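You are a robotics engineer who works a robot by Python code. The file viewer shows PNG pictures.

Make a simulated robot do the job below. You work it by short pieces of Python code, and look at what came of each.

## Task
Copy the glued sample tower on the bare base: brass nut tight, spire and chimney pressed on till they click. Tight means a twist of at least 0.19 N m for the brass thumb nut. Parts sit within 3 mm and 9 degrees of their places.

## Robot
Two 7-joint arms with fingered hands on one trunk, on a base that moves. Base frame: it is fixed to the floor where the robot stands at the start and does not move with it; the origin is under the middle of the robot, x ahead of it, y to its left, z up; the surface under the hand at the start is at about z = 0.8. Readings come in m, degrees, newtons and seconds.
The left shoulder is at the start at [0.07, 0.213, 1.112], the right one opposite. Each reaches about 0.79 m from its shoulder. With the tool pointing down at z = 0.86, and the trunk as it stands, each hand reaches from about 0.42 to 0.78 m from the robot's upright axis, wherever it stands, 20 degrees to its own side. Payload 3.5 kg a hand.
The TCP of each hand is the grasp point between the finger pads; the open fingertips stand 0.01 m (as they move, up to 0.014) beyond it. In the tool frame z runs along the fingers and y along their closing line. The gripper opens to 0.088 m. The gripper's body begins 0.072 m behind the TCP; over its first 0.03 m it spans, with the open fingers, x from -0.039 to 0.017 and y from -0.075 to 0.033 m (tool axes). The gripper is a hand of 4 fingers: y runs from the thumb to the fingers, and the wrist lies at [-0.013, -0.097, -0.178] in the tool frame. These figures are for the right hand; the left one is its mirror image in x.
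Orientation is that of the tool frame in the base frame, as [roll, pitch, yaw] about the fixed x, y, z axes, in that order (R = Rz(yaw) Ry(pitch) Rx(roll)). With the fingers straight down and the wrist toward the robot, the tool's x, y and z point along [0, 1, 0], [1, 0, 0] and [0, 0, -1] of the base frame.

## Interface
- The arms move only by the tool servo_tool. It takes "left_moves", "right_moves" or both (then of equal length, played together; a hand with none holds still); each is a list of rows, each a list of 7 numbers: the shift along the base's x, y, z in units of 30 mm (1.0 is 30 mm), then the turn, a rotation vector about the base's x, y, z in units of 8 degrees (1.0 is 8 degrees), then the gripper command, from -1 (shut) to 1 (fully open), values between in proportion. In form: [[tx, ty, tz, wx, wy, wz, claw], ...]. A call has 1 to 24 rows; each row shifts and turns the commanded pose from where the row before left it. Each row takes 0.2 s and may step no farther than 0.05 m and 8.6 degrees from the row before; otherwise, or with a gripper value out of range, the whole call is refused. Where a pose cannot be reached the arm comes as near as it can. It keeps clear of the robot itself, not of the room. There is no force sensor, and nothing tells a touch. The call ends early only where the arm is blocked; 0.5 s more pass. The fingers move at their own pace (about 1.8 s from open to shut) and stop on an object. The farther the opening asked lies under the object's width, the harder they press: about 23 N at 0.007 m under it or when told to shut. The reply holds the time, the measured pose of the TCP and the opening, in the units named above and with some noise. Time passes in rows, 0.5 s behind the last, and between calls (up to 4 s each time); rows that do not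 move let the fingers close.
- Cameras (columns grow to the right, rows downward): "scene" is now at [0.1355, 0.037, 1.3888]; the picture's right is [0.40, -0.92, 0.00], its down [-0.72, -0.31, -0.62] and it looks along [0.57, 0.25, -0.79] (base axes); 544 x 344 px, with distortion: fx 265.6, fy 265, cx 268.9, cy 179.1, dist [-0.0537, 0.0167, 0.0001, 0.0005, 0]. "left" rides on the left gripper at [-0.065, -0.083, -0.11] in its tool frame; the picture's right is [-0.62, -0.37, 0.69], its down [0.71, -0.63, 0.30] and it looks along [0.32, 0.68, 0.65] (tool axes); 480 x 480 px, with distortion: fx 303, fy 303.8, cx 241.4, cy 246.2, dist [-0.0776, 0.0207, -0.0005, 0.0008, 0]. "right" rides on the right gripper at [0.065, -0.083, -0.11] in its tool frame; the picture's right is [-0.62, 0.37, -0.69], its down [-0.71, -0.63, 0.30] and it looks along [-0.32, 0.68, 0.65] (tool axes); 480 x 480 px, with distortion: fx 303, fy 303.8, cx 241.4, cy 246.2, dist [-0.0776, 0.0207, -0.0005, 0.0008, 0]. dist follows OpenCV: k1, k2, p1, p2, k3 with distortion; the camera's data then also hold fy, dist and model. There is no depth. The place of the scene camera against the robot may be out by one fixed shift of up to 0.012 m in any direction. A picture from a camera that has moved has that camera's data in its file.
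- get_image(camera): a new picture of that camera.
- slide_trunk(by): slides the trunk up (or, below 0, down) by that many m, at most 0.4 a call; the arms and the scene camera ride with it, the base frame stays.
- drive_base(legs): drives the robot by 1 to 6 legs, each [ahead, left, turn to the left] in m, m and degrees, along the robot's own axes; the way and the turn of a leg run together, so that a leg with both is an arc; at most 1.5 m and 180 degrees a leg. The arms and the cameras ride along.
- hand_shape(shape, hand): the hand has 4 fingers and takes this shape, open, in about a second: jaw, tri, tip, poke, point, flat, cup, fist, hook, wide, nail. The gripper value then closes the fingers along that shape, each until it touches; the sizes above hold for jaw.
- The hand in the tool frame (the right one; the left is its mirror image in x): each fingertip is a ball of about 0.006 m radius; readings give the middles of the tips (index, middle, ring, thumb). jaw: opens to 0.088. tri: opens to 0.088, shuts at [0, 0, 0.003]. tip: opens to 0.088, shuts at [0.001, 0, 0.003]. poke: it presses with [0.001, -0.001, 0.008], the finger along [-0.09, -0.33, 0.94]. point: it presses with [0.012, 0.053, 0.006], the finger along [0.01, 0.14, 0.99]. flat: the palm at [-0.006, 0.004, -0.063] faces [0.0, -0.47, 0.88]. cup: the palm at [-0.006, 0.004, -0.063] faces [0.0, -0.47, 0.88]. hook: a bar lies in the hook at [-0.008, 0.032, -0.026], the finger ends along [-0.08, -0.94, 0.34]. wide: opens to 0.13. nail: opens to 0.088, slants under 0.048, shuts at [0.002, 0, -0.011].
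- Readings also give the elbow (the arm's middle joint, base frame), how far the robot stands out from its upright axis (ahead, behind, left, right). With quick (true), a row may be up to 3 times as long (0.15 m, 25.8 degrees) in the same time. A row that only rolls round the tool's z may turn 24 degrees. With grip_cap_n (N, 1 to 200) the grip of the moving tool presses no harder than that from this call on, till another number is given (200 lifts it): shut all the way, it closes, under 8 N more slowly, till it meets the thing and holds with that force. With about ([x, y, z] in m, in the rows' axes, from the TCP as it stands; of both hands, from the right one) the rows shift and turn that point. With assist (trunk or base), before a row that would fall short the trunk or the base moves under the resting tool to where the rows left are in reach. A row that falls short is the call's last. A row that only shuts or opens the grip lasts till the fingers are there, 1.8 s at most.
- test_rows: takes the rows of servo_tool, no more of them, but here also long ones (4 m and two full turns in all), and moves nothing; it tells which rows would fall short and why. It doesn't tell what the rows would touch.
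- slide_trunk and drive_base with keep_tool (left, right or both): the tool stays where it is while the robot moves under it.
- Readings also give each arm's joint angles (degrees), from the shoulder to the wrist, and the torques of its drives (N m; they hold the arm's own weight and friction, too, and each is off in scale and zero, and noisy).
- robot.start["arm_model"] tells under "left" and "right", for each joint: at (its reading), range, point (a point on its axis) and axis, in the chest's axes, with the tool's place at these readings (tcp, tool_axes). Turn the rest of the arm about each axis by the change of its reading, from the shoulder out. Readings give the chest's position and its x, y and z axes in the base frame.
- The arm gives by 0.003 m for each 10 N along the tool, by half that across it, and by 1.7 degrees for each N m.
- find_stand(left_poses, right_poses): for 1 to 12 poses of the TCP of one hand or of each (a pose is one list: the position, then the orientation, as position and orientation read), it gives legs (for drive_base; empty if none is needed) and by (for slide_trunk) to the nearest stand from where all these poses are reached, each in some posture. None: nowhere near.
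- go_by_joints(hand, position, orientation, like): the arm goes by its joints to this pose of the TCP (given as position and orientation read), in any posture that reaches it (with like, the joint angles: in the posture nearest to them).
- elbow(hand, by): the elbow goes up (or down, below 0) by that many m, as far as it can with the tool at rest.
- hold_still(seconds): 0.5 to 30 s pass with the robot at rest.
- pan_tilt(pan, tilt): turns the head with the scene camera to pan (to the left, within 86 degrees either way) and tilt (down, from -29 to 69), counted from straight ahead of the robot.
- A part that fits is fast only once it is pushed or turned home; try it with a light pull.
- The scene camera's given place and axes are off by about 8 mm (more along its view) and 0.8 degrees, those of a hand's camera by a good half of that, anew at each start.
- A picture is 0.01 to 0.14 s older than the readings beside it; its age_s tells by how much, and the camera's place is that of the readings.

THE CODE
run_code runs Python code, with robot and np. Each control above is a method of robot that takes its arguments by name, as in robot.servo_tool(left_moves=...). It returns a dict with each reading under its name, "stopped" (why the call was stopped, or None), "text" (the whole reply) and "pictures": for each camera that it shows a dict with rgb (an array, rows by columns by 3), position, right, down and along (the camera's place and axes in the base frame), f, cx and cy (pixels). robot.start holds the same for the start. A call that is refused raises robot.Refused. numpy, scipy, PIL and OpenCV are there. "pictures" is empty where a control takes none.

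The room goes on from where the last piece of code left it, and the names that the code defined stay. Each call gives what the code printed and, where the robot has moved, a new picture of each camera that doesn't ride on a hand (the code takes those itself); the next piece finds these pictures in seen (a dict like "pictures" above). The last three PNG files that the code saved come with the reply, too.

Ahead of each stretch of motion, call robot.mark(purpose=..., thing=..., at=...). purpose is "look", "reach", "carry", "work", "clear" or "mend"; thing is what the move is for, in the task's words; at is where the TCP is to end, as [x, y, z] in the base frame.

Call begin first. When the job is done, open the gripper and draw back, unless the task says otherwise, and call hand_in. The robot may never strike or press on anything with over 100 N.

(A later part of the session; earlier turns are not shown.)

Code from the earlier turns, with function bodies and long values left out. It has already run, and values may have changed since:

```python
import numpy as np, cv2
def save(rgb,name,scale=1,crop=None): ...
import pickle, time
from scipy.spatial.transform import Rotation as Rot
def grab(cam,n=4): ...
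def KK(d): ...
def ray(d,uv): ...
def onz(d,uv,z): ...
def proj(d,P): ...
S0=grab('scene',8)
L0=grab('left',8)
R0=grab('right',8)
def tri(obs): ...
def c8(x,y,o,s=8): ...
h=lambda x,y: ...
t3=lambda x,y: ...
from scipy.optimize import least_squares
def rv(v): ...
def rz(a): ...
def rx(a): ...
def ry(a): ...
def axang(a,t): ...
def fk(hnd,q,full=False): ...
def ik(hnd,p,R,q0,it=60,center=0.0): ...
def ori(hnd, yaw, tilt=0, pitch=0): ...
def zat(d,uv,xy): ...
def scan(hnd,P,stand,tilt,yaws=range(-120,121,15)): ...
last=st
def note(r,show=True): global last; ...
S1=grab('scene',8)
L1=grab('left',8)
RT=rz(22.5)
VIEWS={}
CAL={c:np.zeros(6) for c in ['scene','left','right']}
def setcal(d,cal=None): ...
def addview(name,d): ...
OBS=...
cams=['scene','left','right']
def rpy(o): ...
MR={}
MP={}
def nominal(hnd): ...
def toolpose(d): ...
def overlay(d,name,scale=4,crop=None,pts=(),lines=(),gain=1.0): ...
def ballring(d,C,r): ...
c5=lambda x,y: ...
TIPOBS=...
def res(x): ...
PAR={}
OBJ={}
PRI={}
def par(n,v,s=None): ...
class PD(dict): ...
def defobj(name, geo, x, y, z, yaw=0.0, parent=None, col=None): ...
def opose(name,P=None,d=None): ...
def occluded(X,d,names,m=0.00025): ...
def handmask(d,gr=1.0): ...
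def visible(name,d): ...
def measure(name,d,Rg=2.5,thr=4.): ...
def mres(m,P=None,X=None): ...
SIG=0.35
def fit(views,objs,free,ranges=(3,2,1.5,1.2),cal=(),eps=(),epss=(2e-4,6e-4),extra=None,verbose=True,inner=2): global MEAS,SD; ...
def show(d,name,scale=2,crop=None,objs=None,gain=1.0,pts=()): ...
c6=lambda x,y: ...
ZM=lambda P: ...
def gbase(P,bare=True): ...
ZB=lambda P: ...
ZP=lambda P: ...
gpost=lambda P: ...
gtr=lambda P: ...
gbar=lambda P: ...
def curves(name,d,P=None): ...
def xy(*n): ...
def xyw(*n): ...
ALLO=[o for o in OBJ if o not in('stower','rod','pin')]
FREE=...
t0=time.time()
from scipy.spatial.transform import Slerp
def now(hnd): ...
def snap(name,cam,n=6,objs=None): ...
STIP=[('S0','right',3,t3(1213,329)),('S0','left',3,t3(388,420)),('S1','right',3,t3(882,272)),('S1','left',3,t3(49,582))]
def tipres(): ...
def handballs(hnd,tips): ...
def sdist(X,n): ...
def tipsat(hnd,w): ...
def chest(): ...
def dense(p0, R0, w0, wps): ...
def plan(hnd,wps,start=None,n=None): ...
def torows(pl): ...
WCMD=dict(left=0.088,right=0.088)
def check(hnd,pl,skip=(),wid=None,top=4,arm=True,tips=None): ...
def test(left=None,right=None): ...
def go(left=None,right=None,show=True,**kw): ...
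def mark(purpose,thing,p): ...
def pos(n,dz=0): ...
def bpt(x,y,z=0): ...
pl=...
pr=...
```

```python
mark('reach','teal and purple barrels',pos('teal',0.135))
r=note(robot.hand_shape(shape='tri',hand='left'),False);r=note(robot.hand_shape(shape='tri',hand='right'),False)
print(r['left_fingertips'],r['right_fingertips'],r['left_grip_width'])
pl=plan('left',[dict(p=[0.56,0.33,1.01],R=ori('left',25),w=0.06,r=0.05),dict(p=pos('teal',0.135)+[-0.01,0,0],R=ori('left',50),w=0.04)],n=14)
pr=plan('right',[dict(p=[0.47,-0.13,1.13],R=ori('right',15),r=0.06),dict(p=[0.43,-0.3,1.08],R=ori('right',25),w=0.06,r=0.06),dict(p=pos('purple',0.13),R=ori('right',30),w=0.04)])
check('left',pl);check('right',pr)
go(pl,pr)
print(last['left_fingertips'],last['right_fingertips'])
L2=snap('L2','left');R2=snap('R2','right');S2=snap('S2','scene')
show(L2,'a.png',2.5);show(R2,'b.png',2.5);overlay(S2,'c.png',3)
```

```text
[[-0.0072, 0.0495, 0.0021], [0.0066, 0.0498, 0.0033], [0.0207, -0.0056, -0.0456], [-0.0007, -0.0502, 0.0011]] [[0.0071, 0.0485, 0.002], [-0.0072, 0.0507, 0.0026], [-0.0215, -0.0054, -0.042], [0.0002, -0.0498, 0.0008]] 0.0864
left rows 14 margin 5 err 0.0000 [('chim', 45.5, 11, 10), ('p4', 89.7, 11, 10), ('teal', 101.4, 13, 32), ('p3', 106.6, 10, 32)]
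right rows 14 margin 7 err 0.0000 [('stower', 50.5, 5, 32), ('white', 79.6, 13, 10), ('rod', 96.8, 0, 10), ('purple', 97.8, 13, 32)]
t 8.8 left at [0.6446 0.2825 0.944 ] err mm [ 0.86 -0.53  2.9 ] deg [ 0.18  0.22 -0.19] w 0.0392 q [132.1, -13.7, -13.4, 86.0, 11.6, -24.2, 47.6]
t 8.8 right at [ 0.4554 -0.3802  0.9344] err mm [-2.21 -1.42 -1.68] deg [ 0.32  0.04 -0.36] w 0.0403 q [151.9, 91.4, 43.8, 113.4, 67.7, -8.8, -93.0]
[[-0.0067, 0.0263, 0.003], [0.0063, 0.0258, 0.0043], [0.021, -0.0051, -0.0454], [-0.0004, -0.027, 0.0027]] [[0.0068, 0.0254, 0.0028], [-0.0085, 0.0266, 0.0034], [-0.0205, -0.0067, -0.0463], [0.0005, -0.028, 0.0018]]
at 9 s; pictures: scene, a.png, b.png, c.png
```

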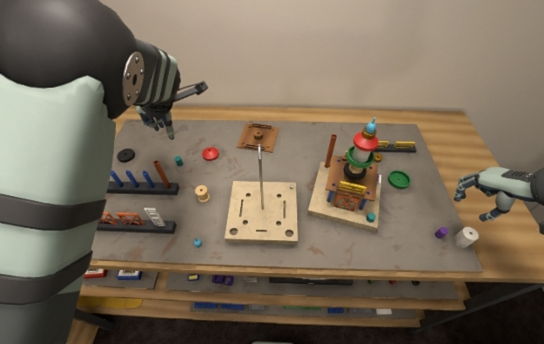

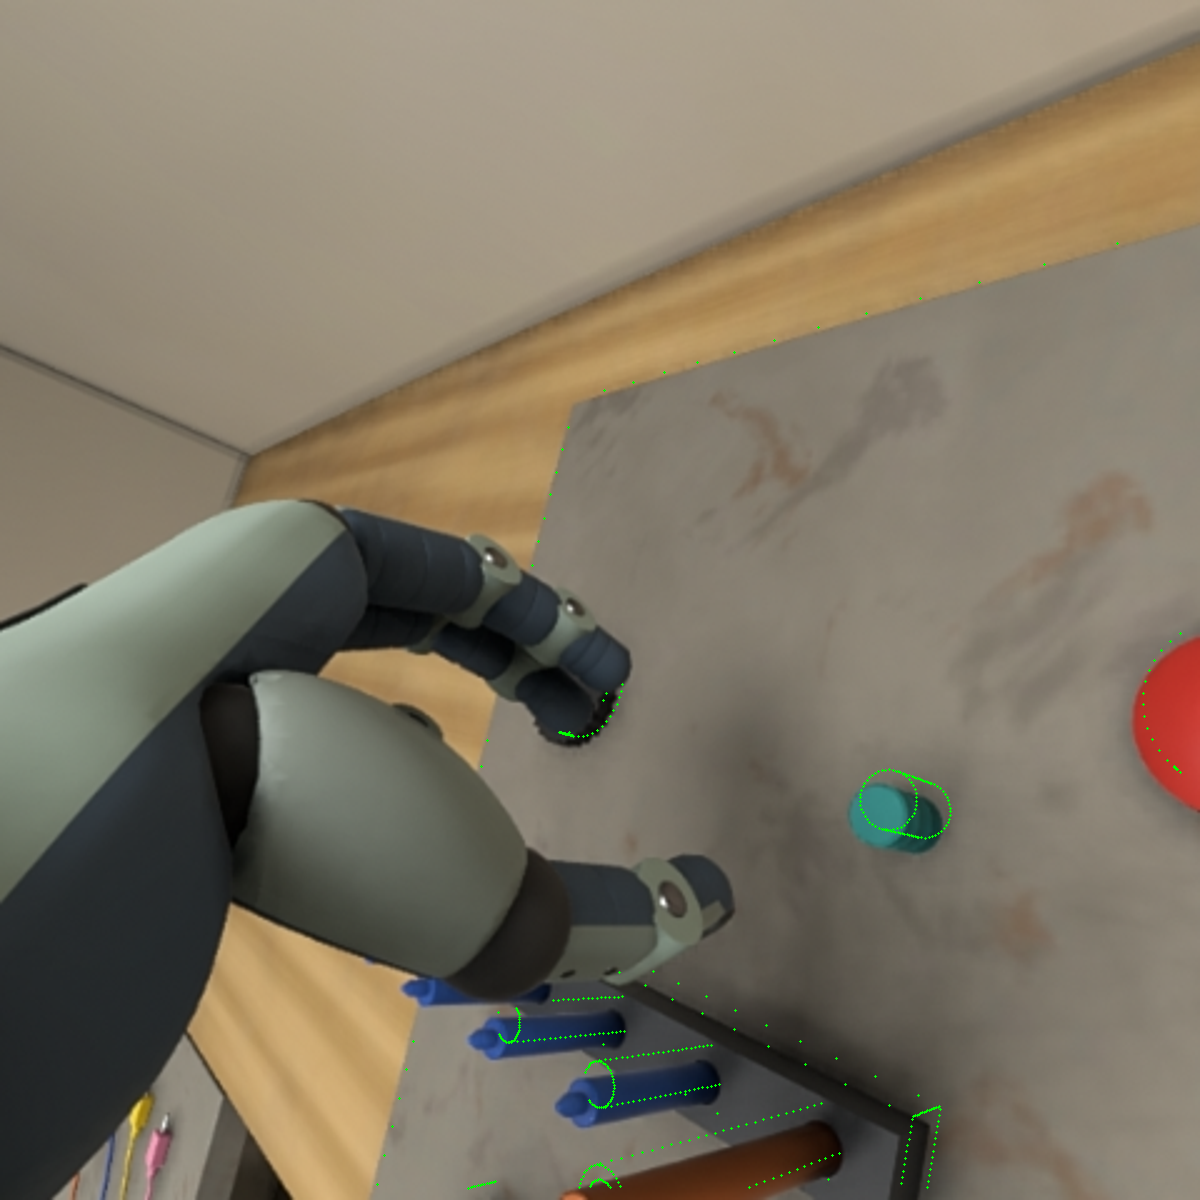

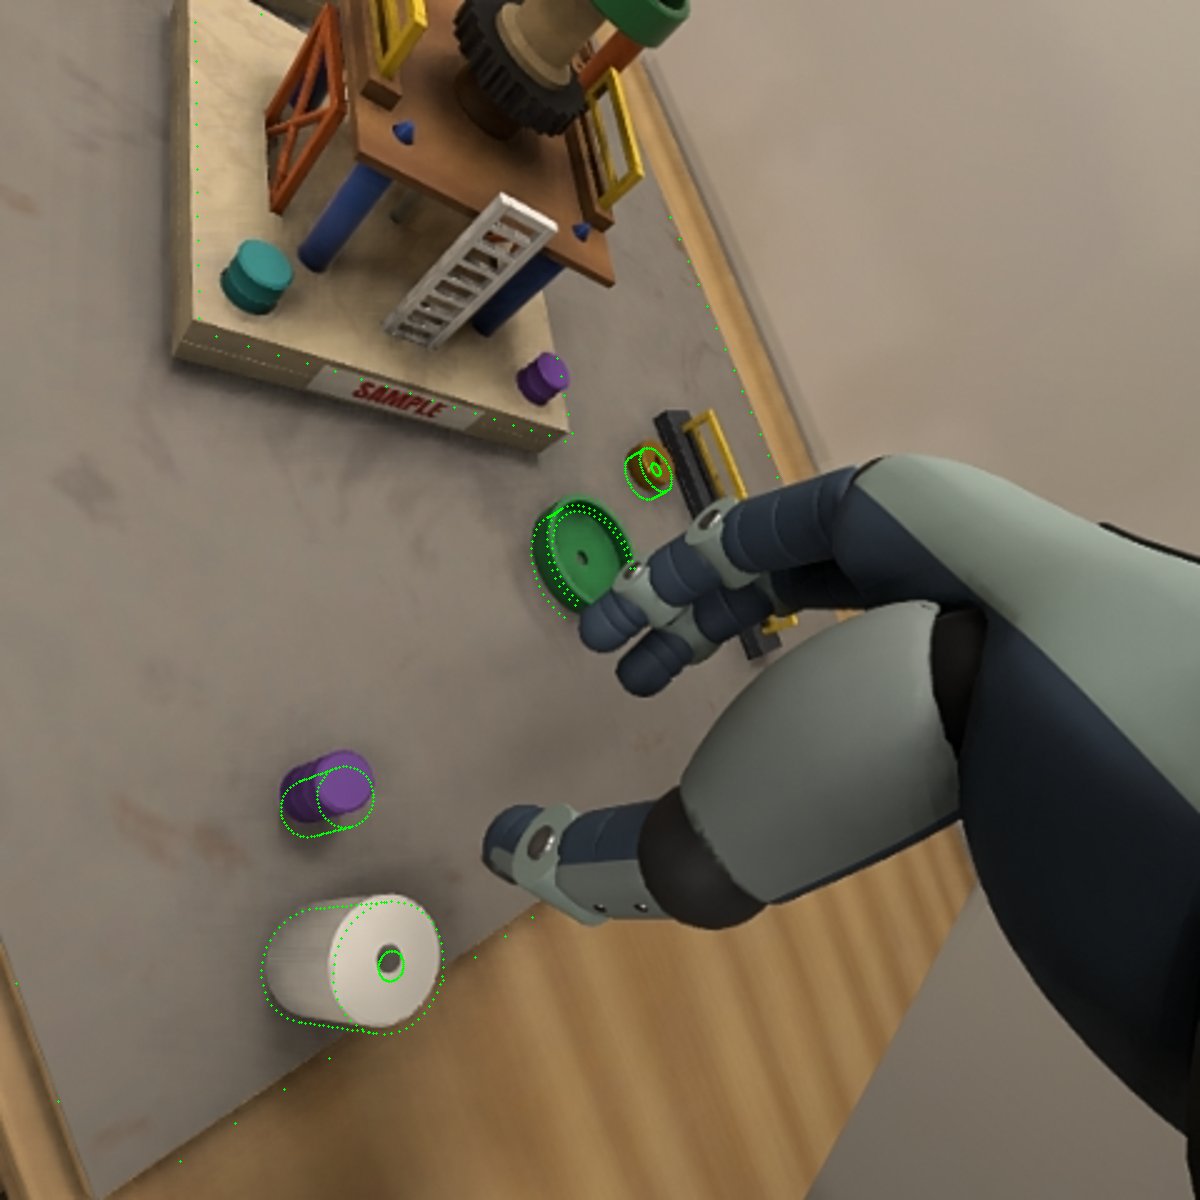

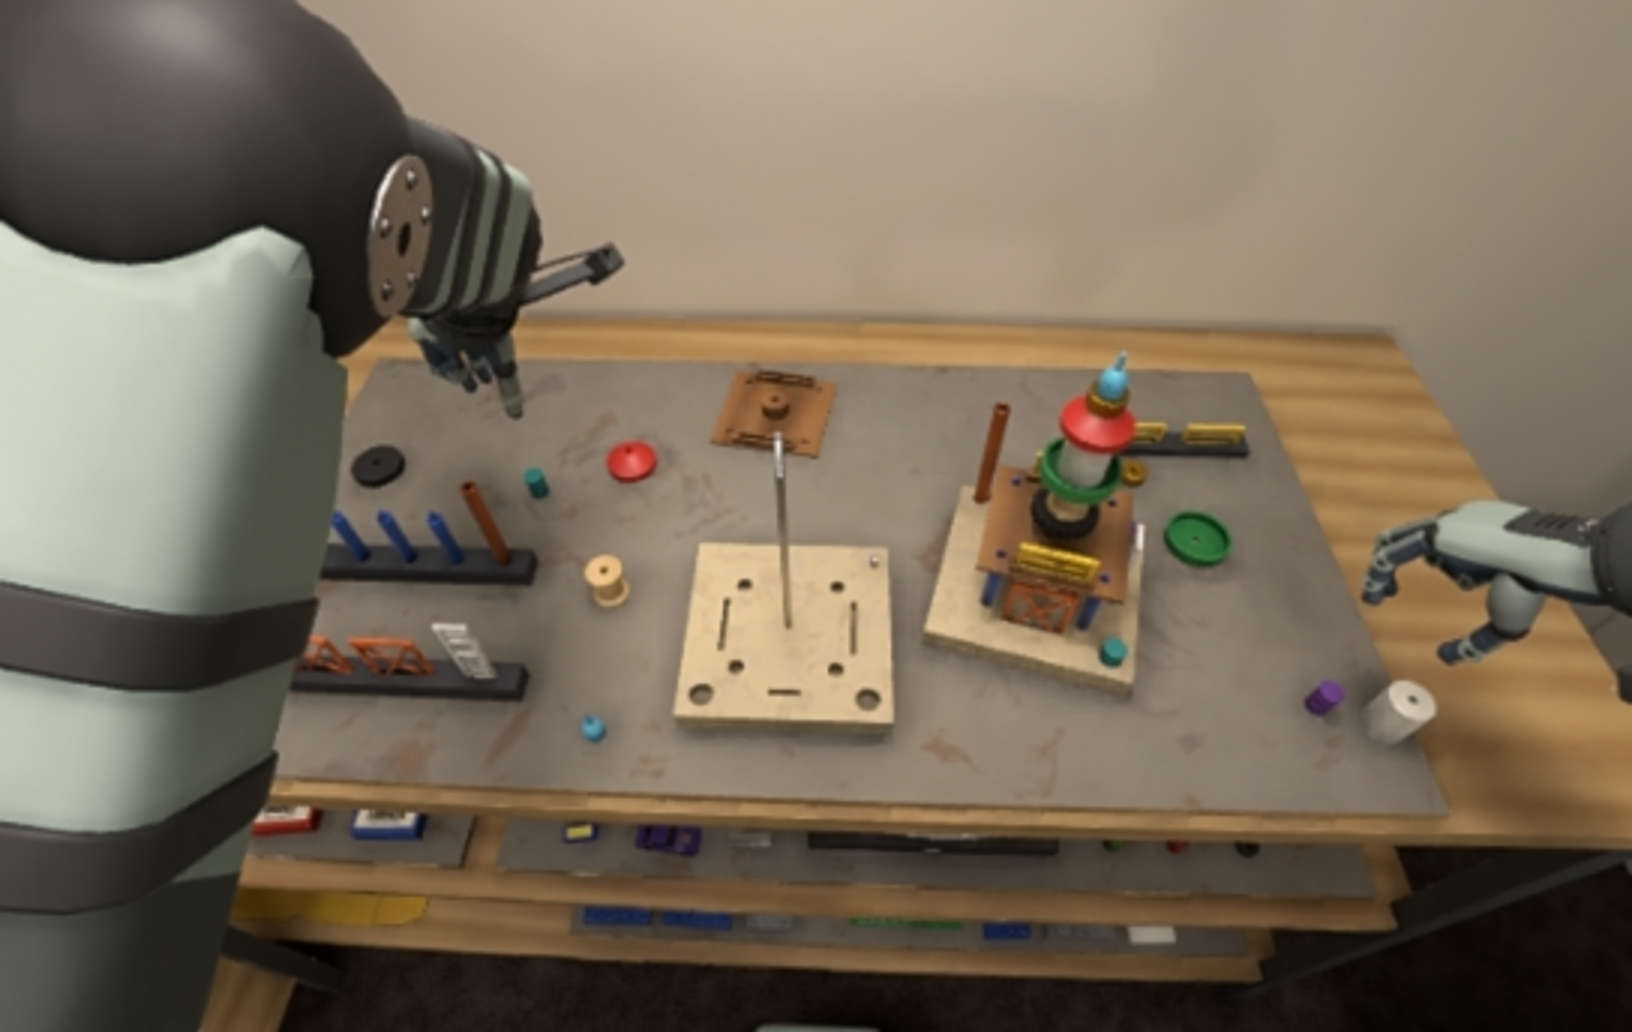

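```python
print(S1['p0'],S2['p0'],np.degrees(Rot.from_matrix(S2['R0']@S1['R0'].T).as_rotvec()),last['chest position'],last['chest axes'],last['robot x, y, heading'])
for hd in('left','right'): print(RT.T@last[hd+'_position'],now(hd)[0])
g=lambda x,y:c8(x,y,(0,0),2.5)
S2['polys']=[[(0,0),(140,0),(210,85),(175,142),(130,125),(115,140),(95,270),(70,344),(0,344)],[(450,170),(544,160),(544,240),(478,225),(450,205)]]
OBS['teal']['L2']=g(880,814);OBS['matFL']['L2']=g(574,403);OBS['white']['R2']=g(389,960);OBS['dish']['R2']=g(582,558);OBS['sNR']['R2']=g(193,321)
OBS['purple']={'R2':g(346,780),'R0':c8(478,786,(0,150),3)};OBS['sFR']={'R2':g(568,432),'R0':c8(353,378,(0,150),3)}
OBS['p4peg']={'L2':g(558,1104),'L1':c6(441,341)};OBS['p3peg']={'L2':g(471,1039),'L1':c6(304,491)};OBS['p2peg']={'L2':g(404,988),'L1':c6(174,630)}
OBS['r1FR']={'L2':g(913,1131),'L1':c6(725,219),'L0':c8(562,489,(200,230),4)}
OBS['matNR']['R2']=g(97,1197)
TIPOBS+=[('L2',0,g(604,664),1.),('R2',0,g(607,625),1.),('R2',1,g(643,670),1.)]
STIP+=[('S2','left',3,t3(515,410)),('S2','right',3,t3(1449,654))]
names=list(OBS);X0=np.array([tri([(VIEWS[v],uv) for v,uv in OBS[n].items()])[0] for n in names])
S0['eps']=np.zeros(6)
def res(x):
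    for i,c in enumerate(cams): CAL[c]=x[6*i:6*i+6].copy()
    for d in VIEWS.values(): setcal(d)
    X=x[18:].reshape(-1,3);r=[]
    for n,P in zip(names,X):
        for v,uv in OBS[n].items(): r+=list((proj(VIEWS[v],P)[0]-uv)/0.4)
    r+=list(x[:3]/0.008)+list(x[3:6]/0.01)
    for i in (6,12): r+=list(x[i:i+3]/0.004)+list(x[i+3:i+6]/0.006)
    zs=X[:3,2];r+=list((zs-zs.mean())/0.0005)
    return np.array(r+tipres())
sol=least_squares(res,np.r_[np.zeros(18),X0.ravel()],loss='soft_l1');rr=res(sol.x)
print(np.sqrt(np.mean(rr**2)),CAL,np.round(tipres(),1))
XP=dict(zip(names,sol.x[18:].reshape(-1,3)))
for n,P in XP.items(): print(n,P,{v:np.round(proj(VIEWS[v],P)[0]-uv,1).tolist() for v,uv in OBS[n].items()})
overlay(R2,'a.png',5,(60,0,280,200),gain=1.4)
```

```text
[0.1725 0.0052 1.3883] [0.1728 0.0018 1.3883] [ 0.1415  0.0212 -0.0073] [0.0315, 0.011, 1.112] [[0.9241, 0.3821, -0.0028], [-0.3821, 0.9241, 0.0014], [0.0031, -0.0002, 1.0]] [0.0274, 0.0137, 22.6]
[0.644  0.2822 0.9432] [0.6446 0.2825 0.944 ]
[ 0.4545 -0.38    0.9359] [ 0.4554 -0.3802  0.9344]
0.8995262775231979 {'scene': array([ 0.001 ,  0.0152,  0.01  ,  0.0041, -0.0122, -0.0047]), 'left': array([ 0.0023, -0.0045,  0.0041, -0.0121, -0.0013,  0.0015]), 'right': array([-0.0036,  0.0046, -0.0003, -0.0001,  0.0088, -0.0086])} [-1.7  0.1  0.2 -2.1  1.5 -1.1 -0.3  0.5  0.7  0.1 -0.1 -0.5 -2.6 -0.6  0.5 -1.3 -0.1 -0.5 -1.1  1.7  0.8  1.7 -2.9  2.1  2.9  0.2 -1.4 -0.2 -0.7  0.2 -1.5
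 -2.4  0.7  1.2]
matFL [0.8423 0.5187 0.8092] {'S0': [-0.2, 0.0], 'S1': [0.0, 0.0], 'L1': [-1.1, -0.0], 'L2': [0.6, 0.2]}
matFR [ 0.8537 -0.4414  0.809 ] {'S0': [-0.2, -0.0], 'S1': [-0.6, -0.4], 'R0': [0.3, 0.7]}
matNR [ 0.374  -0.4441  0.809 ] {'S0': [-0.2, -0.9], 'S1': [0.3, 0.1], 'R2': [-0.1, 0.0]}
bFL [0.5758 0.1166 0.8372] {'S0': [0.0, -0.1], 'L0': [0.1, 0.1], 'S1': [0.1, -0.1]}
bFR [ 0.5805 -0.0439  0.8339] {'S0': [0.1, -0.5], 'L0': [0.1, 0.4], 'S1': [-0.5, -0.4], 'R1': [0.2, 0.3]}
hFL [0.5366 0.0739 0.8361] {'S0': [0.1, -0.4], 'L0': [0.1, 0.1], 'S1': [0.1, -0.0]}
hFR [ 0.5388 -0.0022  0.8331] {'S0': [0.3, -0.1], 'S1': [0.4, -0.0], 'R1': [-0.2, -0.1]}
spool [0.5403 0.1901 0.8417] {'S0': [0.4, 0.4], 'L0': [-0.1, 0.6], 'L1': [-0.1, -0.3], 'S1': [0.2, 0.1]}
chim [0.5578 0.2824 0.9222] {'S0': [0.3, -0.1], 'L0': [-0.0, 0.2], 'L1': [0.0, -0.0], 'S1': [0.1, -0.0]}
gear [0.6769 0.4524 0.8171] {'S0': [-0.4, 0.1], 'L0': [0.1, -0.3], 'L1': [0.1, 0.1], 'S1': [-0.5, -0.7]}
cone [0.6935 0.2    0.8259] {'S0': [0.6, 0.1], 'L0': [0.1, 0.4], 'L1': [-0.2, -0.2]}
hub [0.768  0.066  0.8281] {'S0': [0.1, 0.1], 'L0': [0.0, -0.1], 'R1': [-0.1, -0.2], 'S1': [0.0, 0.0]}
dNL [0.7233 0.1264 0.8104] {'S0': [0.3, 0.1], 'L0': [-0.3, 0.5], 'L1': [0.3, -0.1], 'R1': [0.0, -0.0]}
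dFL [0.8323 0.1105 0.8079] {'L0': [-0.2, -0.3], 'L1': [-0.0, 0.1], 'R1': [-0.1, 0.1]}
dFR [0.814  0.0044 0.8109] {'L0': [-0.0, 0.0], 'R1': [-0.0, 0.0]}
dNR [0.7068 0.0205 0.8117] {'L0': [-0.7, 0.1], 'R1': [-0.0, 0.9]}
dish [ 0.6124 -0.3201  0.815 ] {'S0': [0.1, 0.8], 'R0': [0.0, -0.2], 'S1': [0.1, 0.2], 'R2': [0.1, -0.1]}
nut [ 0.6919 -0.2784  0.8198] {'S0': [-0.0, -0.0], 'R0': [0.0, 0.0]}
schim [ 0.6344 -0.1256  0.9457] {'S0': [-0.1, 0.0], 'R0': [-0.0, -0.1], 'S1': [0.3, 0.2]}
sspire [ 0.553  -0.1673  1.0662] {'S0': [-0.1, 0.2], 'R0': [0.0, 0.1], 'S1': [-0.1, -0.4]}
sNR [ 0.4576 -0.2259  0.8327] {'S0': [-0.1, -0.0], 'R0': [0.3, -1.1], 'S1': [0.4, 0.2], 'R2': [-0.4, -0.1]}
sFL [ 0.6536 -0.1128  0.8294] {'S0': [0.4, 0.2], 'R0': [-0.1, -0.1]}
sNL [ 0.5015 -0.0706  0.8291] {'S0': [-0.3, 0.8], 'R1': [0.3, 0.1], 'S1': [-0.8, -0.2]}
white [ 0.4406 -0.4203  0.8535] {'S0': [-0.0, -0.1], 'R0': [-0.3, 0.1], 'S1': [0.1, 0.1], 'R2': [0.1, 0.0]}
teal [0.6497 0.282  0.8353] {'L0': [-0.1, 0.7], 'L1': [-0.2, -0.2], 'S0': [-0.7, 0.1], 'L2': [0.4, 0.1]}
purple [ 0.4547 -0.3741  0.8378] {'R2': [0.0, 0.0], 'R0': [-0.0, 0.0]}
sFR [ 0.6109 -0.2666  0.8346] {'R2': [0.0, 0.0], 'R0': [-0.0, 0.0]}
p4peg [0.5551 0.3272 0.8933] {'L2': [0.1, 0.1], 'L1': [-0.3, 0.0]}
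p3peg [0.5543 0.3692 0.8932] {'L2': [0.1, 0.1], 'L1': [-0.1, -0.0]}
p2peg [0.5537 0.4113 0.8934] {'L2': [-0.1, -0.1], 'L1': [0.1, 0.0]}
r1FR [0.5695 0.2617 0.8267] {'L2': [-0.9, -0.3], 'L1': [0.8, -0.2], 'L0': [0.7, -0.4]}
at 9 s; pictures: a.png
```

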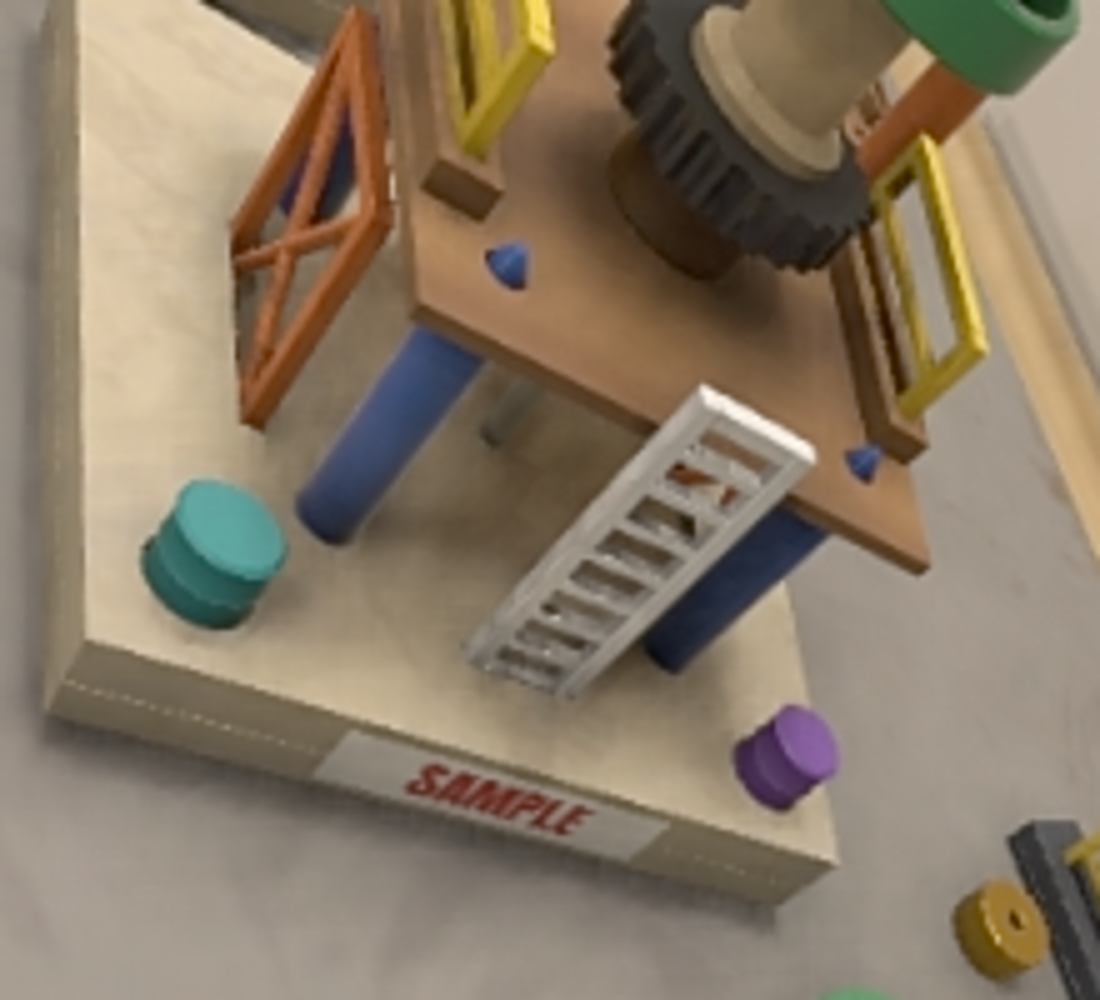

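```python
PAR['zm']=0.810
for n,k in dict(teal='teal',purple='purple',white='white',dish='dish',spool='spool',gear='gear',cone='cone',deck='hub',chim='chim',nut='nut').items(): PAR[n+'.x'],PAR[n+'.y']=XP[k][:2]
for n in['p1','p2','p3','p4','rack1','rack2','tr1','tr2','lad','base']: PAR[n+'.x']-=0.0025
PAR['sbase.x']-=0.003;PAR['sbase.y']+=0.002;PAR['bh']=0.023
VS=list(VIEWS)
fit(VS,ALLO,FREE[1:],ranges=(5,4,3,2),verbose=False)
fit(VS,ALLO,FREE,ranges=(3,2,1.5,1.5,1.2,1.2),cal=cams,extra=tipres,eps=['S0'],epss=(0.003,0.003));print(np.round(tipres(),1))
show(L2,'a.png',2.5);show(R2,'b.png',2.5)
```

```text
med|r| {'S0': (0.19, 3266), 'L0': (0.21, 1551), 'R0': (0.26, 613), 'S1': (0.2, 3252), 'L1': (0.19, 1593), 'R1': (0.36, 560), 'L2': (0.26, 455), 'R2': (0.23, 557), 'S2': (0.2, 3004)}
zm=812.33(0.22)  mx=239.76(0.11)  my=479.51(0.12)  bh=23.25(0.16)  bs=80.24(0.04)  ph=38.10(0.06)  phr=5.53(0.08)  bo=62.26(0.12)  bhr=8.90(0.12)  so=51.01(0.08)  sl=24.47(0.20)  sw=2.36(0.07)  lo=58.40(0.20)  ll=12.25(0.38)  rh=18.93(0.13)  r1l=105.56(0.09)  r2l=95.67(0.07)  rw=13.01(0.05)  pr=5.75(0.03)  pL=72.14(0.17)  cr=6.27(0.03)  cri=3.69(0.09)  cL=111.72(0.17)  tw=24.48(0.08)  tt=1.93(0.03)  tL=57.63(0.51)  lw=12.06(0.08)  lL=87.85(0.28)  br=8.88(0.03)  bL=24.78(0.14)  spr=15.00(0.04)  sph=32.56(0.20)  gr=27.05(0.14)  gh=0.94(0.21)  cnr=24.37(0.05)  cnh=17.20(0.30)  ds=54.64(0.08)  hubr=13.56(0.08)  hubh=20.24(0.20)  wr=15.73(0.03)  wh=41.72(0.22)  dir=27.96(0.06)  dih=10.99(0.15)  nr=12.88(0.11)  nh=10.89(0.21)  mat.x=606.39(0.13)  mat.y=36.69(0.13)  mat.yaw=0.64(0.02)  base.x=497.44(0.11)  base.y=34.18(0.09)  base.yaw=0.64(0.05)  sbase.x=554.12(0.15)  sbase.y=-169.93(0.11)  sbase.yaw=-14.77(0.06)  rack1.x=553.60(0.08)  rack1.y=365.96(0.11)  rack1.yaw=0.61(0.05)  rack2.x=444.39(0.10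)  rack2.y=334.73(0.09)  rack2.yaw=0.60(0.06)  tr1.x=445.28(0.20)  tr1.y=398.75(0.18)  tr1.yaw=0.47(0.22)  tr2.x=445.96(0.20)  tr2.y=330.85(0.10)  tr2.yaw=0.68(0.21)  lad.x=444.58(0.08)  lad.y=268.38(0.12)  lad.yaw=0.88(0.23)  deck.x=764.11(0.14)  deck.y=65.37(0.11)  deck.yaw=-8.31(0.10)  p1.x=553.07(0.30)  p1.y=450.63(0.21)  p2.x=553.58(0.18)  p2.y=408.48(0.14)  p3.x=553.88(0.09)  p3.y=366.17(0.08)  p4.x=554.25(0.10)  p4.y=324.04(0.09)  chim.x=555.12(0.10)  chim.y=281.66(0.06)  teal.x=649.03(0.09)  teal.y=280.23(0.09)  purple.x=454.59(0.16)  purple.y=-375.43(0.12)  spool.x=537.85(0.11)  spool.y=188.72(0.07)  gear.x=675.76(0.20)  gear.y=450.95(0.19)  cone.x=690.32(0.10)  cone.y=199.01(0.09)  white.x=440.10(0.17)  white.y=-420.74(0.14)  dish.x=612.54(0.15)  dish.y=-320.49(0.12)  nut.x=688.97(0.22)  nut.y=-278.03(0.15)
scene [  5.9647  16.7083   8.2185   5.8585 -17.8064  -5.4191] [0.3366 0.3499 0.2062 0.5371 0.4351 0.1977]
left [ 3.056  -3.3485  0.9905 -7.1767 -2.039   0.2829] [0.1816 0.1395 0.1618 0.3894 0.4304 0.2201]
right [ -3.0589   6.1471  -0.6349   3.0875   8.4219 -11.4536] [0.1936 0.2167 0.2347 0.5248 0.5261 0.3335]
S0 [ 1.49 -0.44  0.05 -0.43 -1.46  0.36]
[-2.7 -0.5 -0.6 -3.   1.  -2.3 -2.  -2.1 -0.3 -2.  -1.2 -2.5 -3.7 -2.5 -0.3 -3.  -1.3 -1.5 -2.  -0.2 -0.   0.  -8.   1.5  1.6  0.1 -4.7 -0.3  0.7 -1.6 -1.6
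 -2.5 -1.1  0.9]
at 9 s; pictures: a.png, b.png
```

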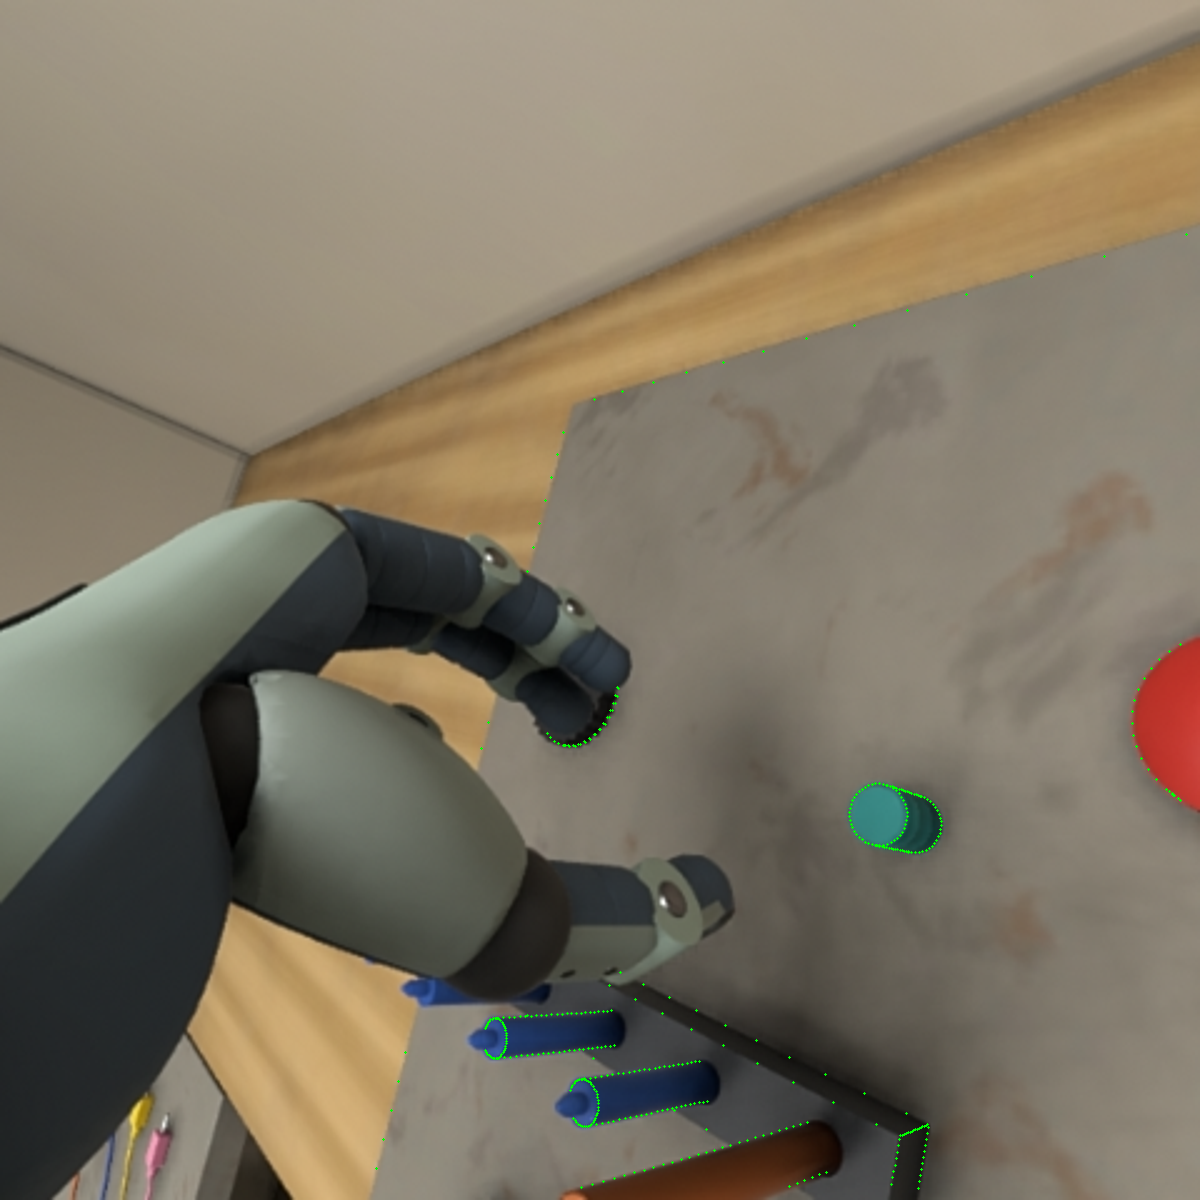

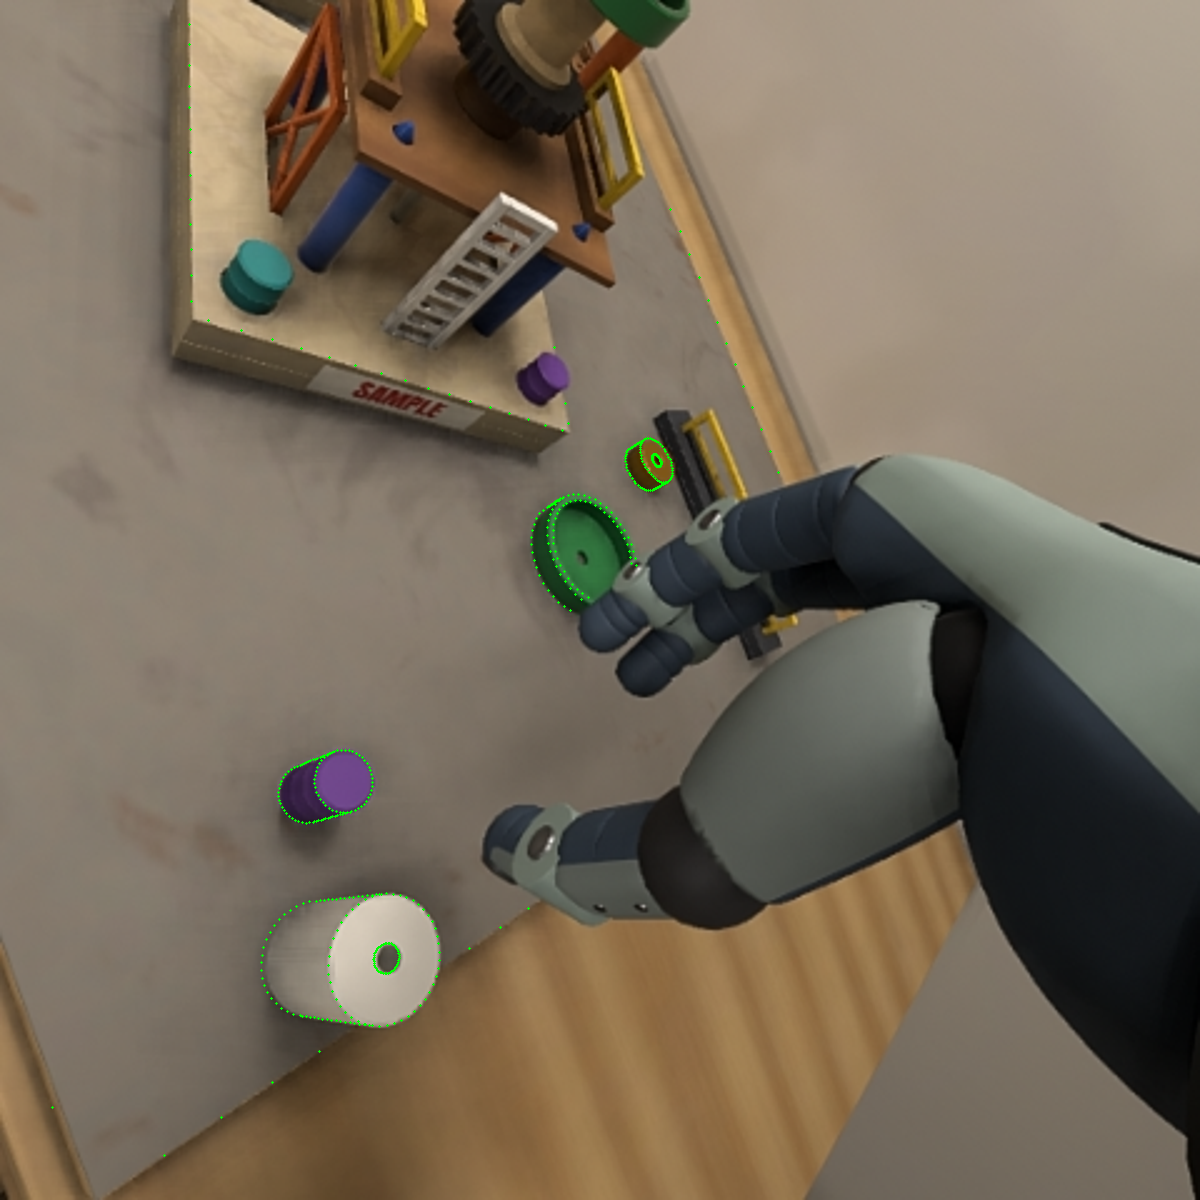

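```python
for c in cams: CAL[c]=np.r_[CAL[c][:6],np.zeros(5)]
CALS=dict(scene=[.008]*3+[.01]*3+[.01,.01,.01,.02,.003],left=[.004]*3+[.006]*3+[.01,.01,.01,.02,.003],right=[.004]*3+[.006]*3+[.01,.01,.01,.02,.003])
def setcal(d,cal=None):
    c=CAL[d['cam']] if cal is None else cal
    if 'K0' not in d: d['K0']=(d['f'],d['fy'],d['cx'],d['cy'],d['dist'].copy())
    e=d.get('eps',np.zeros(6));f,fy,cx,cy,ds=d['K0']
    d['f']=f*(1+c[6]);d['fy']=fy*(1+c[6]+c[10]);d['cx']=cx+f*c[7];d['cy']=cy+f*c[8];d['dist']=ds+np.array([c[9],0,0,0,0])
    d['p']=d['p0']+d['R0']@(c[:3]+e[:3]);d['R']=d['R0']@rv(c[3:6]+e[3:]);return d
def fit(views,objs,free,ranges=(3,2,1.5,1.2),cal=(),eps=(),epss=(2e-4,6e-4),extra=None,verbose=True,inner=2,nc=6,prt=None):
    views=[VIEWS[v] if isinstance(v,str) else v for v in views];free=list(free)
    keys=[('p',k) for k in free]+[('c',c,i) for c in cal for i in range(nc)]+[('e',v,i) for v in eps for i in range(6)];col={k:i for i,k in enumerate(keys)};N=len(keys)
    for v in eps: VIEWS[v].setdefault('eps',np.zeros(6))
    start={k:PAR[k] for k in free};dep={}
    for o in objs:
        P=PD();opose(o,P);OBJ[o]['geo'](P);dep[o]=[k for k in free if k in P.used]
    def bump(k,h):
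        if k[0]=='p': PAR[k[1]]+=h
        elif k[0]=='c': CAL[k[1]][k[2]]+=h
        else: VIEWS[k[1]]['eps'][k[2]]+=h
    def upd():
        for d in VIEWS.values(): setcal(d)
    for Rg in ranges:
        upd();M=[m for d in views for o in objs if o in d['objs'] for m in [measure(o,d,Rg)] if m]
        for it in range(inner):
            H=np.zeros((N,N));b=np.zeros(N);cs=max(0.3,Rg*0.3)
            for m in M:
                d=m['d'];X=curves(m['o'],d)[0][m['idx']];r=mres(m,X=X);w=m['w']/SIG/np.sqrt(1+(r/cs)**2);cols=[];J=[];m['r']=r
                for k in dep[m['o']]:
                    PAR[k]+=1e-5;J.append((mres(m)-r)/1e-5);PAR[k]-=1e-5;cols.append(col[('p',k)])
                if d['cam'] in cal or d['name'] in eps:
                    for i in range(nc if d['cam'] in cal else 6):
                        c=CAL[d['cam']].copy();c[i]+=1e-5;setcal(d,c);j=(mres(m,X=X)-r)/1e-5;setcal(d)
                        if d['cam'] in cal: J.append(j);cols.append(col[('c',d['cam'],i)])
                        if i<6 and d['name'] in eps: J.append(j);cols.append(col[('e',d['name'],i)])
                if not cols: continue
                J=np.array(J).T*w[:,None];H[np.ix_(cols,cols)]+=J.T@J;b[cols]-=J.T@(r*w)
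            for k,i in col.items():
                if k[0]=='p':
                    mu,s=PRI.get(k[1],(start[k[1]],0.2 if k[1].split('.')[-1] in('yaw','rx','ry') else 0.01));x=PAR[k[1]]-mu
                elif k[0]=='c': s=CALS[k[1]][k[2]];x=CAL[k[1]][k[2]]
                else: s=VIEWS[k[1]].get('epss',epss)[k[2]//3];x=VIEWS[k[1]]['eps'][k[2]]
                H[i,i]+=1/s**2;b[i]-=x/s**2
            if extra:
                r=np.array(extra());J=np.zeros((len(r),N))
                for k,i in col.items():
                    bump(k,1e-5)
                    if k[0]!='p': upd()
                    J[:,i]=(np.array(extra())-r)/1e-5;bump(k,-1e-5)
                    if k[0]!='p': upd()
                H+=J.T@J;b-=J.T@r
            dx=np.linalg.solve(H,b)
            for k,i in col.items(): bump(k,dx[i])
            upd()
    sd=np.sqrt(np.diag(np.linalg.inv(H)));global SD,MEAS;SD=dict(zip(keys,sd));MEAS=M
    for m in M: m['r']=mres(m)
    if verbose:
        print('med|r|',' '.join('%s:%.2f/%d'%(d['name'],np.median(np.abs(np.concatenate([m['r'] for m in M if m['d'] is d]))),sum(len(m['r']) for m in M if m['d'] is d)) for d in views if any(m['d'] is d for m in M)))
        print('  '.join('%s=%.2f(%.2f)'%((k,np.degrees(PAR[k]),np.degrees(SD[('p',k)])) if k.split('.')[-1] in('yaw','rx','ry') else (k,PAR[k]*1e3,SD[('p',k)]*1e3)) for k in (free if prt is None else prt)))
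        for c in cal: print(c,np.round(CAL[c][:nc]*1e3,2),np.round(np.array([SD[('c',c,i)] for i in range(nc)])*1e3,2))
        for v in eps: print(v,np.round(VIEWS[v]['eps']*1e3,2))
PAR['gh']=0.009;PAR['gr']=0.0245;PAR['gear.x']=0.673;PAR['gear.y']=0.450;PAR['tL']=0.062;PAR['phr']=0.0061
for k in['tr1','tr2']: PAR[k+'.x']=0.4443
PAR['tr1.y']=0.3975
L2['polys']=[[(200,265),(255,265),(255,305),(200,305)]];L2.pop('mask')
for d in VIEWS.values():
    if d['cam']=='scene': d['wt']=0.5
S0['epss']=(0.004,0.003)
fit(VS,ALLO,FREE,ranges=(2,1.5,1.5,1.2,1.2,1.2),cal=cams,extra=tipres,eps=['S0'],nc=11);print(np.round(tipres(),1))
```

```text
med|r| S0:0.24/3261 L0:0.17/1553 R0:0.22/610 S1:0.23/3249 L1:0.18/1620 R1:0.23/569 L2:0.20/436 R2:0.18/555 S2:0.24/3009
zm=813.75(0.27)  mx=240.79(0.12)  my=480.25(0.13)  bh=23.71(0.17)  bs=80.10(0.05)  ph=38.05(0.06)  phr=6.06(0.06)  bo=62.75(0.28)  bhr=8.88(0.30)  so=50.99(0.09)  sl=24.59(0.19)  sw=2.25(0.07)  lo=59.52(0.38)  ll=12.22(0.92)  rh=19.16(0.14)  r1l=105.65(0.09)  r2l=95.79(0.08)  rw=13.01(0.05)  pr=5.81(0.03)  pL=72.21(0.19)  cr=6.32(0.03)  cri=3.69(0.09)  cL=111.47(0.22)  tw=23.85(0.10)  tt=1.93(0.03)  tL=64.42(0.80)  lw=12.04(0.09)  lL=86.40(0.35)  br=8.91(0.03)  bL=24.73(0.14)  spr=15.12(0.04)  sph=31.36(0.22)  gr=24.69(0.13)  gh=8.78(0.32)  cnr=24.65(0.06)  cnh=17.70(0.31)  ds=54.64(0.09)  hubr=13.66(0.09)  hubh=20.03(0.21)  wr=15.79(0.04)  wh=40.77(0.26)  dir=28.03(0.06)  dih=11.32(0.14)  nr=12.94(0.11)  nh=10.93(0.22)  mat.x=606.93(0.15)  mat.y=36.95(0.15)  mat.yaw=0.47(0.02)  base.x=498.05(0.14)  base.y=34.22(0.11)  base.yaw=0.72(0.07)  sbase.x=552.64(0.20)  sbase.y=-169.60(0.13)  sbase.yaw=-14.86(0.07)  rack1.x=553.86(0.10)  rack1.y=366.28(0.13)  rack1.yaw=0.70(0.06)  rack2.x=444.78(0.13)  rack2.y=335.00(0.12)  rack2.yaw=0.63(0.09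)  tr1.x=443.10(0.31)  tr1.y=397.43(0.23)  tr1.yaw=0.79(0.23)  tr2.x=443.89(0.31)  tr2.y=331.31(0.12)  tr2.yaw=0.82(0.22)  lad.x=445.57(0.15)  lad.y=268.66(0.14)  lad.yaw=0.75(0.23)  deck.x=764.98(0.16)  deck.y=65.13(0.16)  deck.yaw=-8.58(0.11)  p1.x=552.95(0.35)  p1.y=450.70(0.23)  p2.x=553.44(0.14)  p2.y=408.46(0.11)  p3.x=553.95(0.12)  p3.y=366.25(0.09)  p4.x=554.47(0.13)  p4.y=324.17(0.11)  chim.x=555.43(0.14)  chim.y=281.74(0.08)  teal.x=649.25(0.10)  teal.y=280.39(0.12)  purple.x=452.82(0.22)  purple.y=-375.20(0.13)  spool.x=538.77(0.14)  spool.y=188.87(0.09)  gear.x=673.72(0.30)  gear.y=450.03(0.22)  cone.x=690.43(0.12)  cone.y=199.20(0.12)  white.x=438.32(0.24)  white.y=-420.71(0.17)  dish.x=611.42(0.19)  dish.y=-320.81(0.15)  nut.x=688.55(0.24)  nut.y=-278.60(0.20)
scene [  2.    16.21  19.98   0.35 -18.59  -3.6  -17.73  -6.55   5.62  -7.49  -2.64] [0.78 0.81 1.38 2.69 0.83 0.33 2.05 1.29 2.89 1.42 1.05]
left [ 3.41 -3.94  1.64 -6.17 -7.46  1.34 -4.64 -1.34 -1.01  1.9  -3.06] [0.22 0.21 0.42 0.7  1.41 0.34 1.26 1.53 0.97 0.62 0.75]
right [ -4.62   4.92  -3.95  10.15   5.45  -7.29   9.65  -7.97 -11.46  -1.17 -11.43] [0.23 0.26 0.62 1.32 1.85 0.41 1.42 1.93 1.54 1.37 0.79]
S0 [ 0.17 -0.04  0.78 -0.11  0.03 -0.07]
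[-1.8  1.   0.5 -1.6  2.1 -1.1 -1.7 -1.4  0.8 -0.5 -0.2 -1.6 -2.9 -2.2  1.6 -3.8 -0.7 -0.5 -0.7  0.7  1.   0.4 -2.4  0.4  1.1  0.5 -2.9 -1.1  1.2  0.2 -1.8
 -1.4 -0.5  0.5]
at 9 s; pictures: none, as the robot has not moved
```

```python
for c in cams: CAL[c][6:]=0
CAL['scene'][:6]=[0.005,0.016,0.009,0.005,-0.017,-0.005];CAL['right'][:6]=[-0.003,0.006,-0.0006,0.003,0.0084,-0.011];CAL['left'][:6]=[0.003,-0.0034,0.001,-0.007,-0.002,0.0003]
PAR['zm']=0.8125
fit(VS,ALLO,FREE,ranges=(2,1.5,1.5,1.2,1.2),cal=cams,extra=tipres,eps=['S0'],prt=['zm','bh','bL']+xy('teal','purple','base'))
def handballs(hnd,tips):
    s=1 if hnd=='right' else -1;B=[];tp=np.array(tips)*[s,1,1]
    def cap(a,ra,b,rb,n=5):
        for t in np.linspace(0,1,n): B.append(np.r_[np.array(a)*(1-t)+np.array(b)*t,ra*(1-t)+rb*t])
    base=np.array([0.0,-0.024,-0.066]);mid=base*0.4+tp[3]*0.6+[0,-0.008,0]
    cap(base,0.017,mid,0.010);cap(mid,0.009,tp[3],0.006,6)
    for i in range(3):
        kn=np.array([0.006-0.016*i,0.018,-0.065]);mid=kn*0.4+tp[i]*0.6+[0,0.011 if tp[i][1]<0.03 else 0.006,0]
        if tp[i][2]<-0.03: mid=np.array([tp[i][0]-0.002,0.02,-0.03])
        cap(kn,0.013,mid,0.008);cap(mid,0.008,tp[i],0.006,6)
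    for x in(0.001,-0.021): cap((x,0.012,-0.075),0.018,(x,-0.045,-0.098),0.02)
    cap((-0.013,-0.055,-0.12),0.035,(-0.013,-0.097,-0.178),0.036,4);cap((-0.013,-0.097,-0.178),0.036,(-0.013,-0.13,-0.222),0.045,3)
    cap((0.015,-0.072,-0.117),0.011,(0.06,-0.088,-0.12),0.01,6);B.append([0.066,-0.089,-0.118,0.018])
    B=np.array(B);B[:,0]*=s;return B
pl=plan('left',[dict(p=pos('teal',0.05),R=ori('left',55),w=0.034,v=0.03)],n=5)
pr=plan('right',[dict(p=pos('purple',0.05),R=ori('right',25),w=0.034,v=0.03)],n=5)
check('left',pl);check('right',pr)
mark('reach','teal and purple barrels',pos('teal',0.024))
go(pl,pr)
L3=snap('L3','left');R3=snap('R3','right')
print(last['left_fingertips'],last['right_fingertips'])
show(L3,'a.png',2.5);show(R3,'b.png',2.5)
```

```text
med|r| S0:0.24/3261 L0:0.19/1547 R0:0.25/613 S1:0.22/3242 L1:0.17/1625 R1:0.30/563 L2:0.22/431 R2:0.18/553 S2:0.24/3015
zm=812.11(0.23)  bh=22.86(0.18)  bL=24.86(0.15)  teal.x=649.09(0.09)  teal.y=280.44(0.10)  purple.x=454.47(0.16)  purple.y=-375.21(0.13)  base.x=498.17(0.13)  base.y=34.00(0.10)
scene [  6.06  16.69   8.24   5.72 -18.17  -5.33] [0.53 0.56 0.25 0.87 0.68 0.3 ]
left [ 2.82 -3.73  0.94 -8.5  -1.77  0.16] [0.19 0.14 0.17 0.42 0.47 0.22]
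right [ -3.2    6.03  -0.88   3.3    8.18 -11.48] [0.2  0.23 0.25 0.56 0.55 0.38]
S0 [-0.06  0.22  0.93  0.37  0.35 -0.19]
left rows 5 margin 11 err 0.0000 [('teal', 19.7, 4, 32), ('mat', 39.7, 4, 32), ('chim', 41.8, 4, 53), ('cone', 66.3, 4, 10)]
right rows 5 margin 19 err 0.0000 [('white', 15.7, 4, 10), ('purple', 20.5, 4, 21), ('mat', 40.6, 4, 32), ('dish', 114.2, 4, 30)]
t 10.3 left at [0.6492 0.2785 0.8596] err mm [ 0.08 -1.95 -2.47] deg [-0.02 -0.22  0.14] w 0.0342 q [119.8, -13.6, -11.8, 80.9, 16.8, -20.6, 55.2]
t 10.3 right at [ 0.4569 -0.3737  0.8631] err mm [2.41 1.51 1.  ] deg [-0.11  0.13  0.44] w 0.0322 q [144.9, 93.8, 35.8, 115.8, 55.0, 1.2, -93.1]
[[-0.0065, 0.0225, 0.0035], [0.0076, 0.0236, 0.0025], [0.021, -0.0058, -0.0455], [0.0001, -0.0241, 0.0028]] [[0.007, 0.0231, 0.0041], [-0.0071, 0.0232, 0.0047], [-0.0206, -0.0057, -0.0468], [0.0002, -0.0235, 0.0023]]
at 10 s; pictures: scene, a.png, b.png
```

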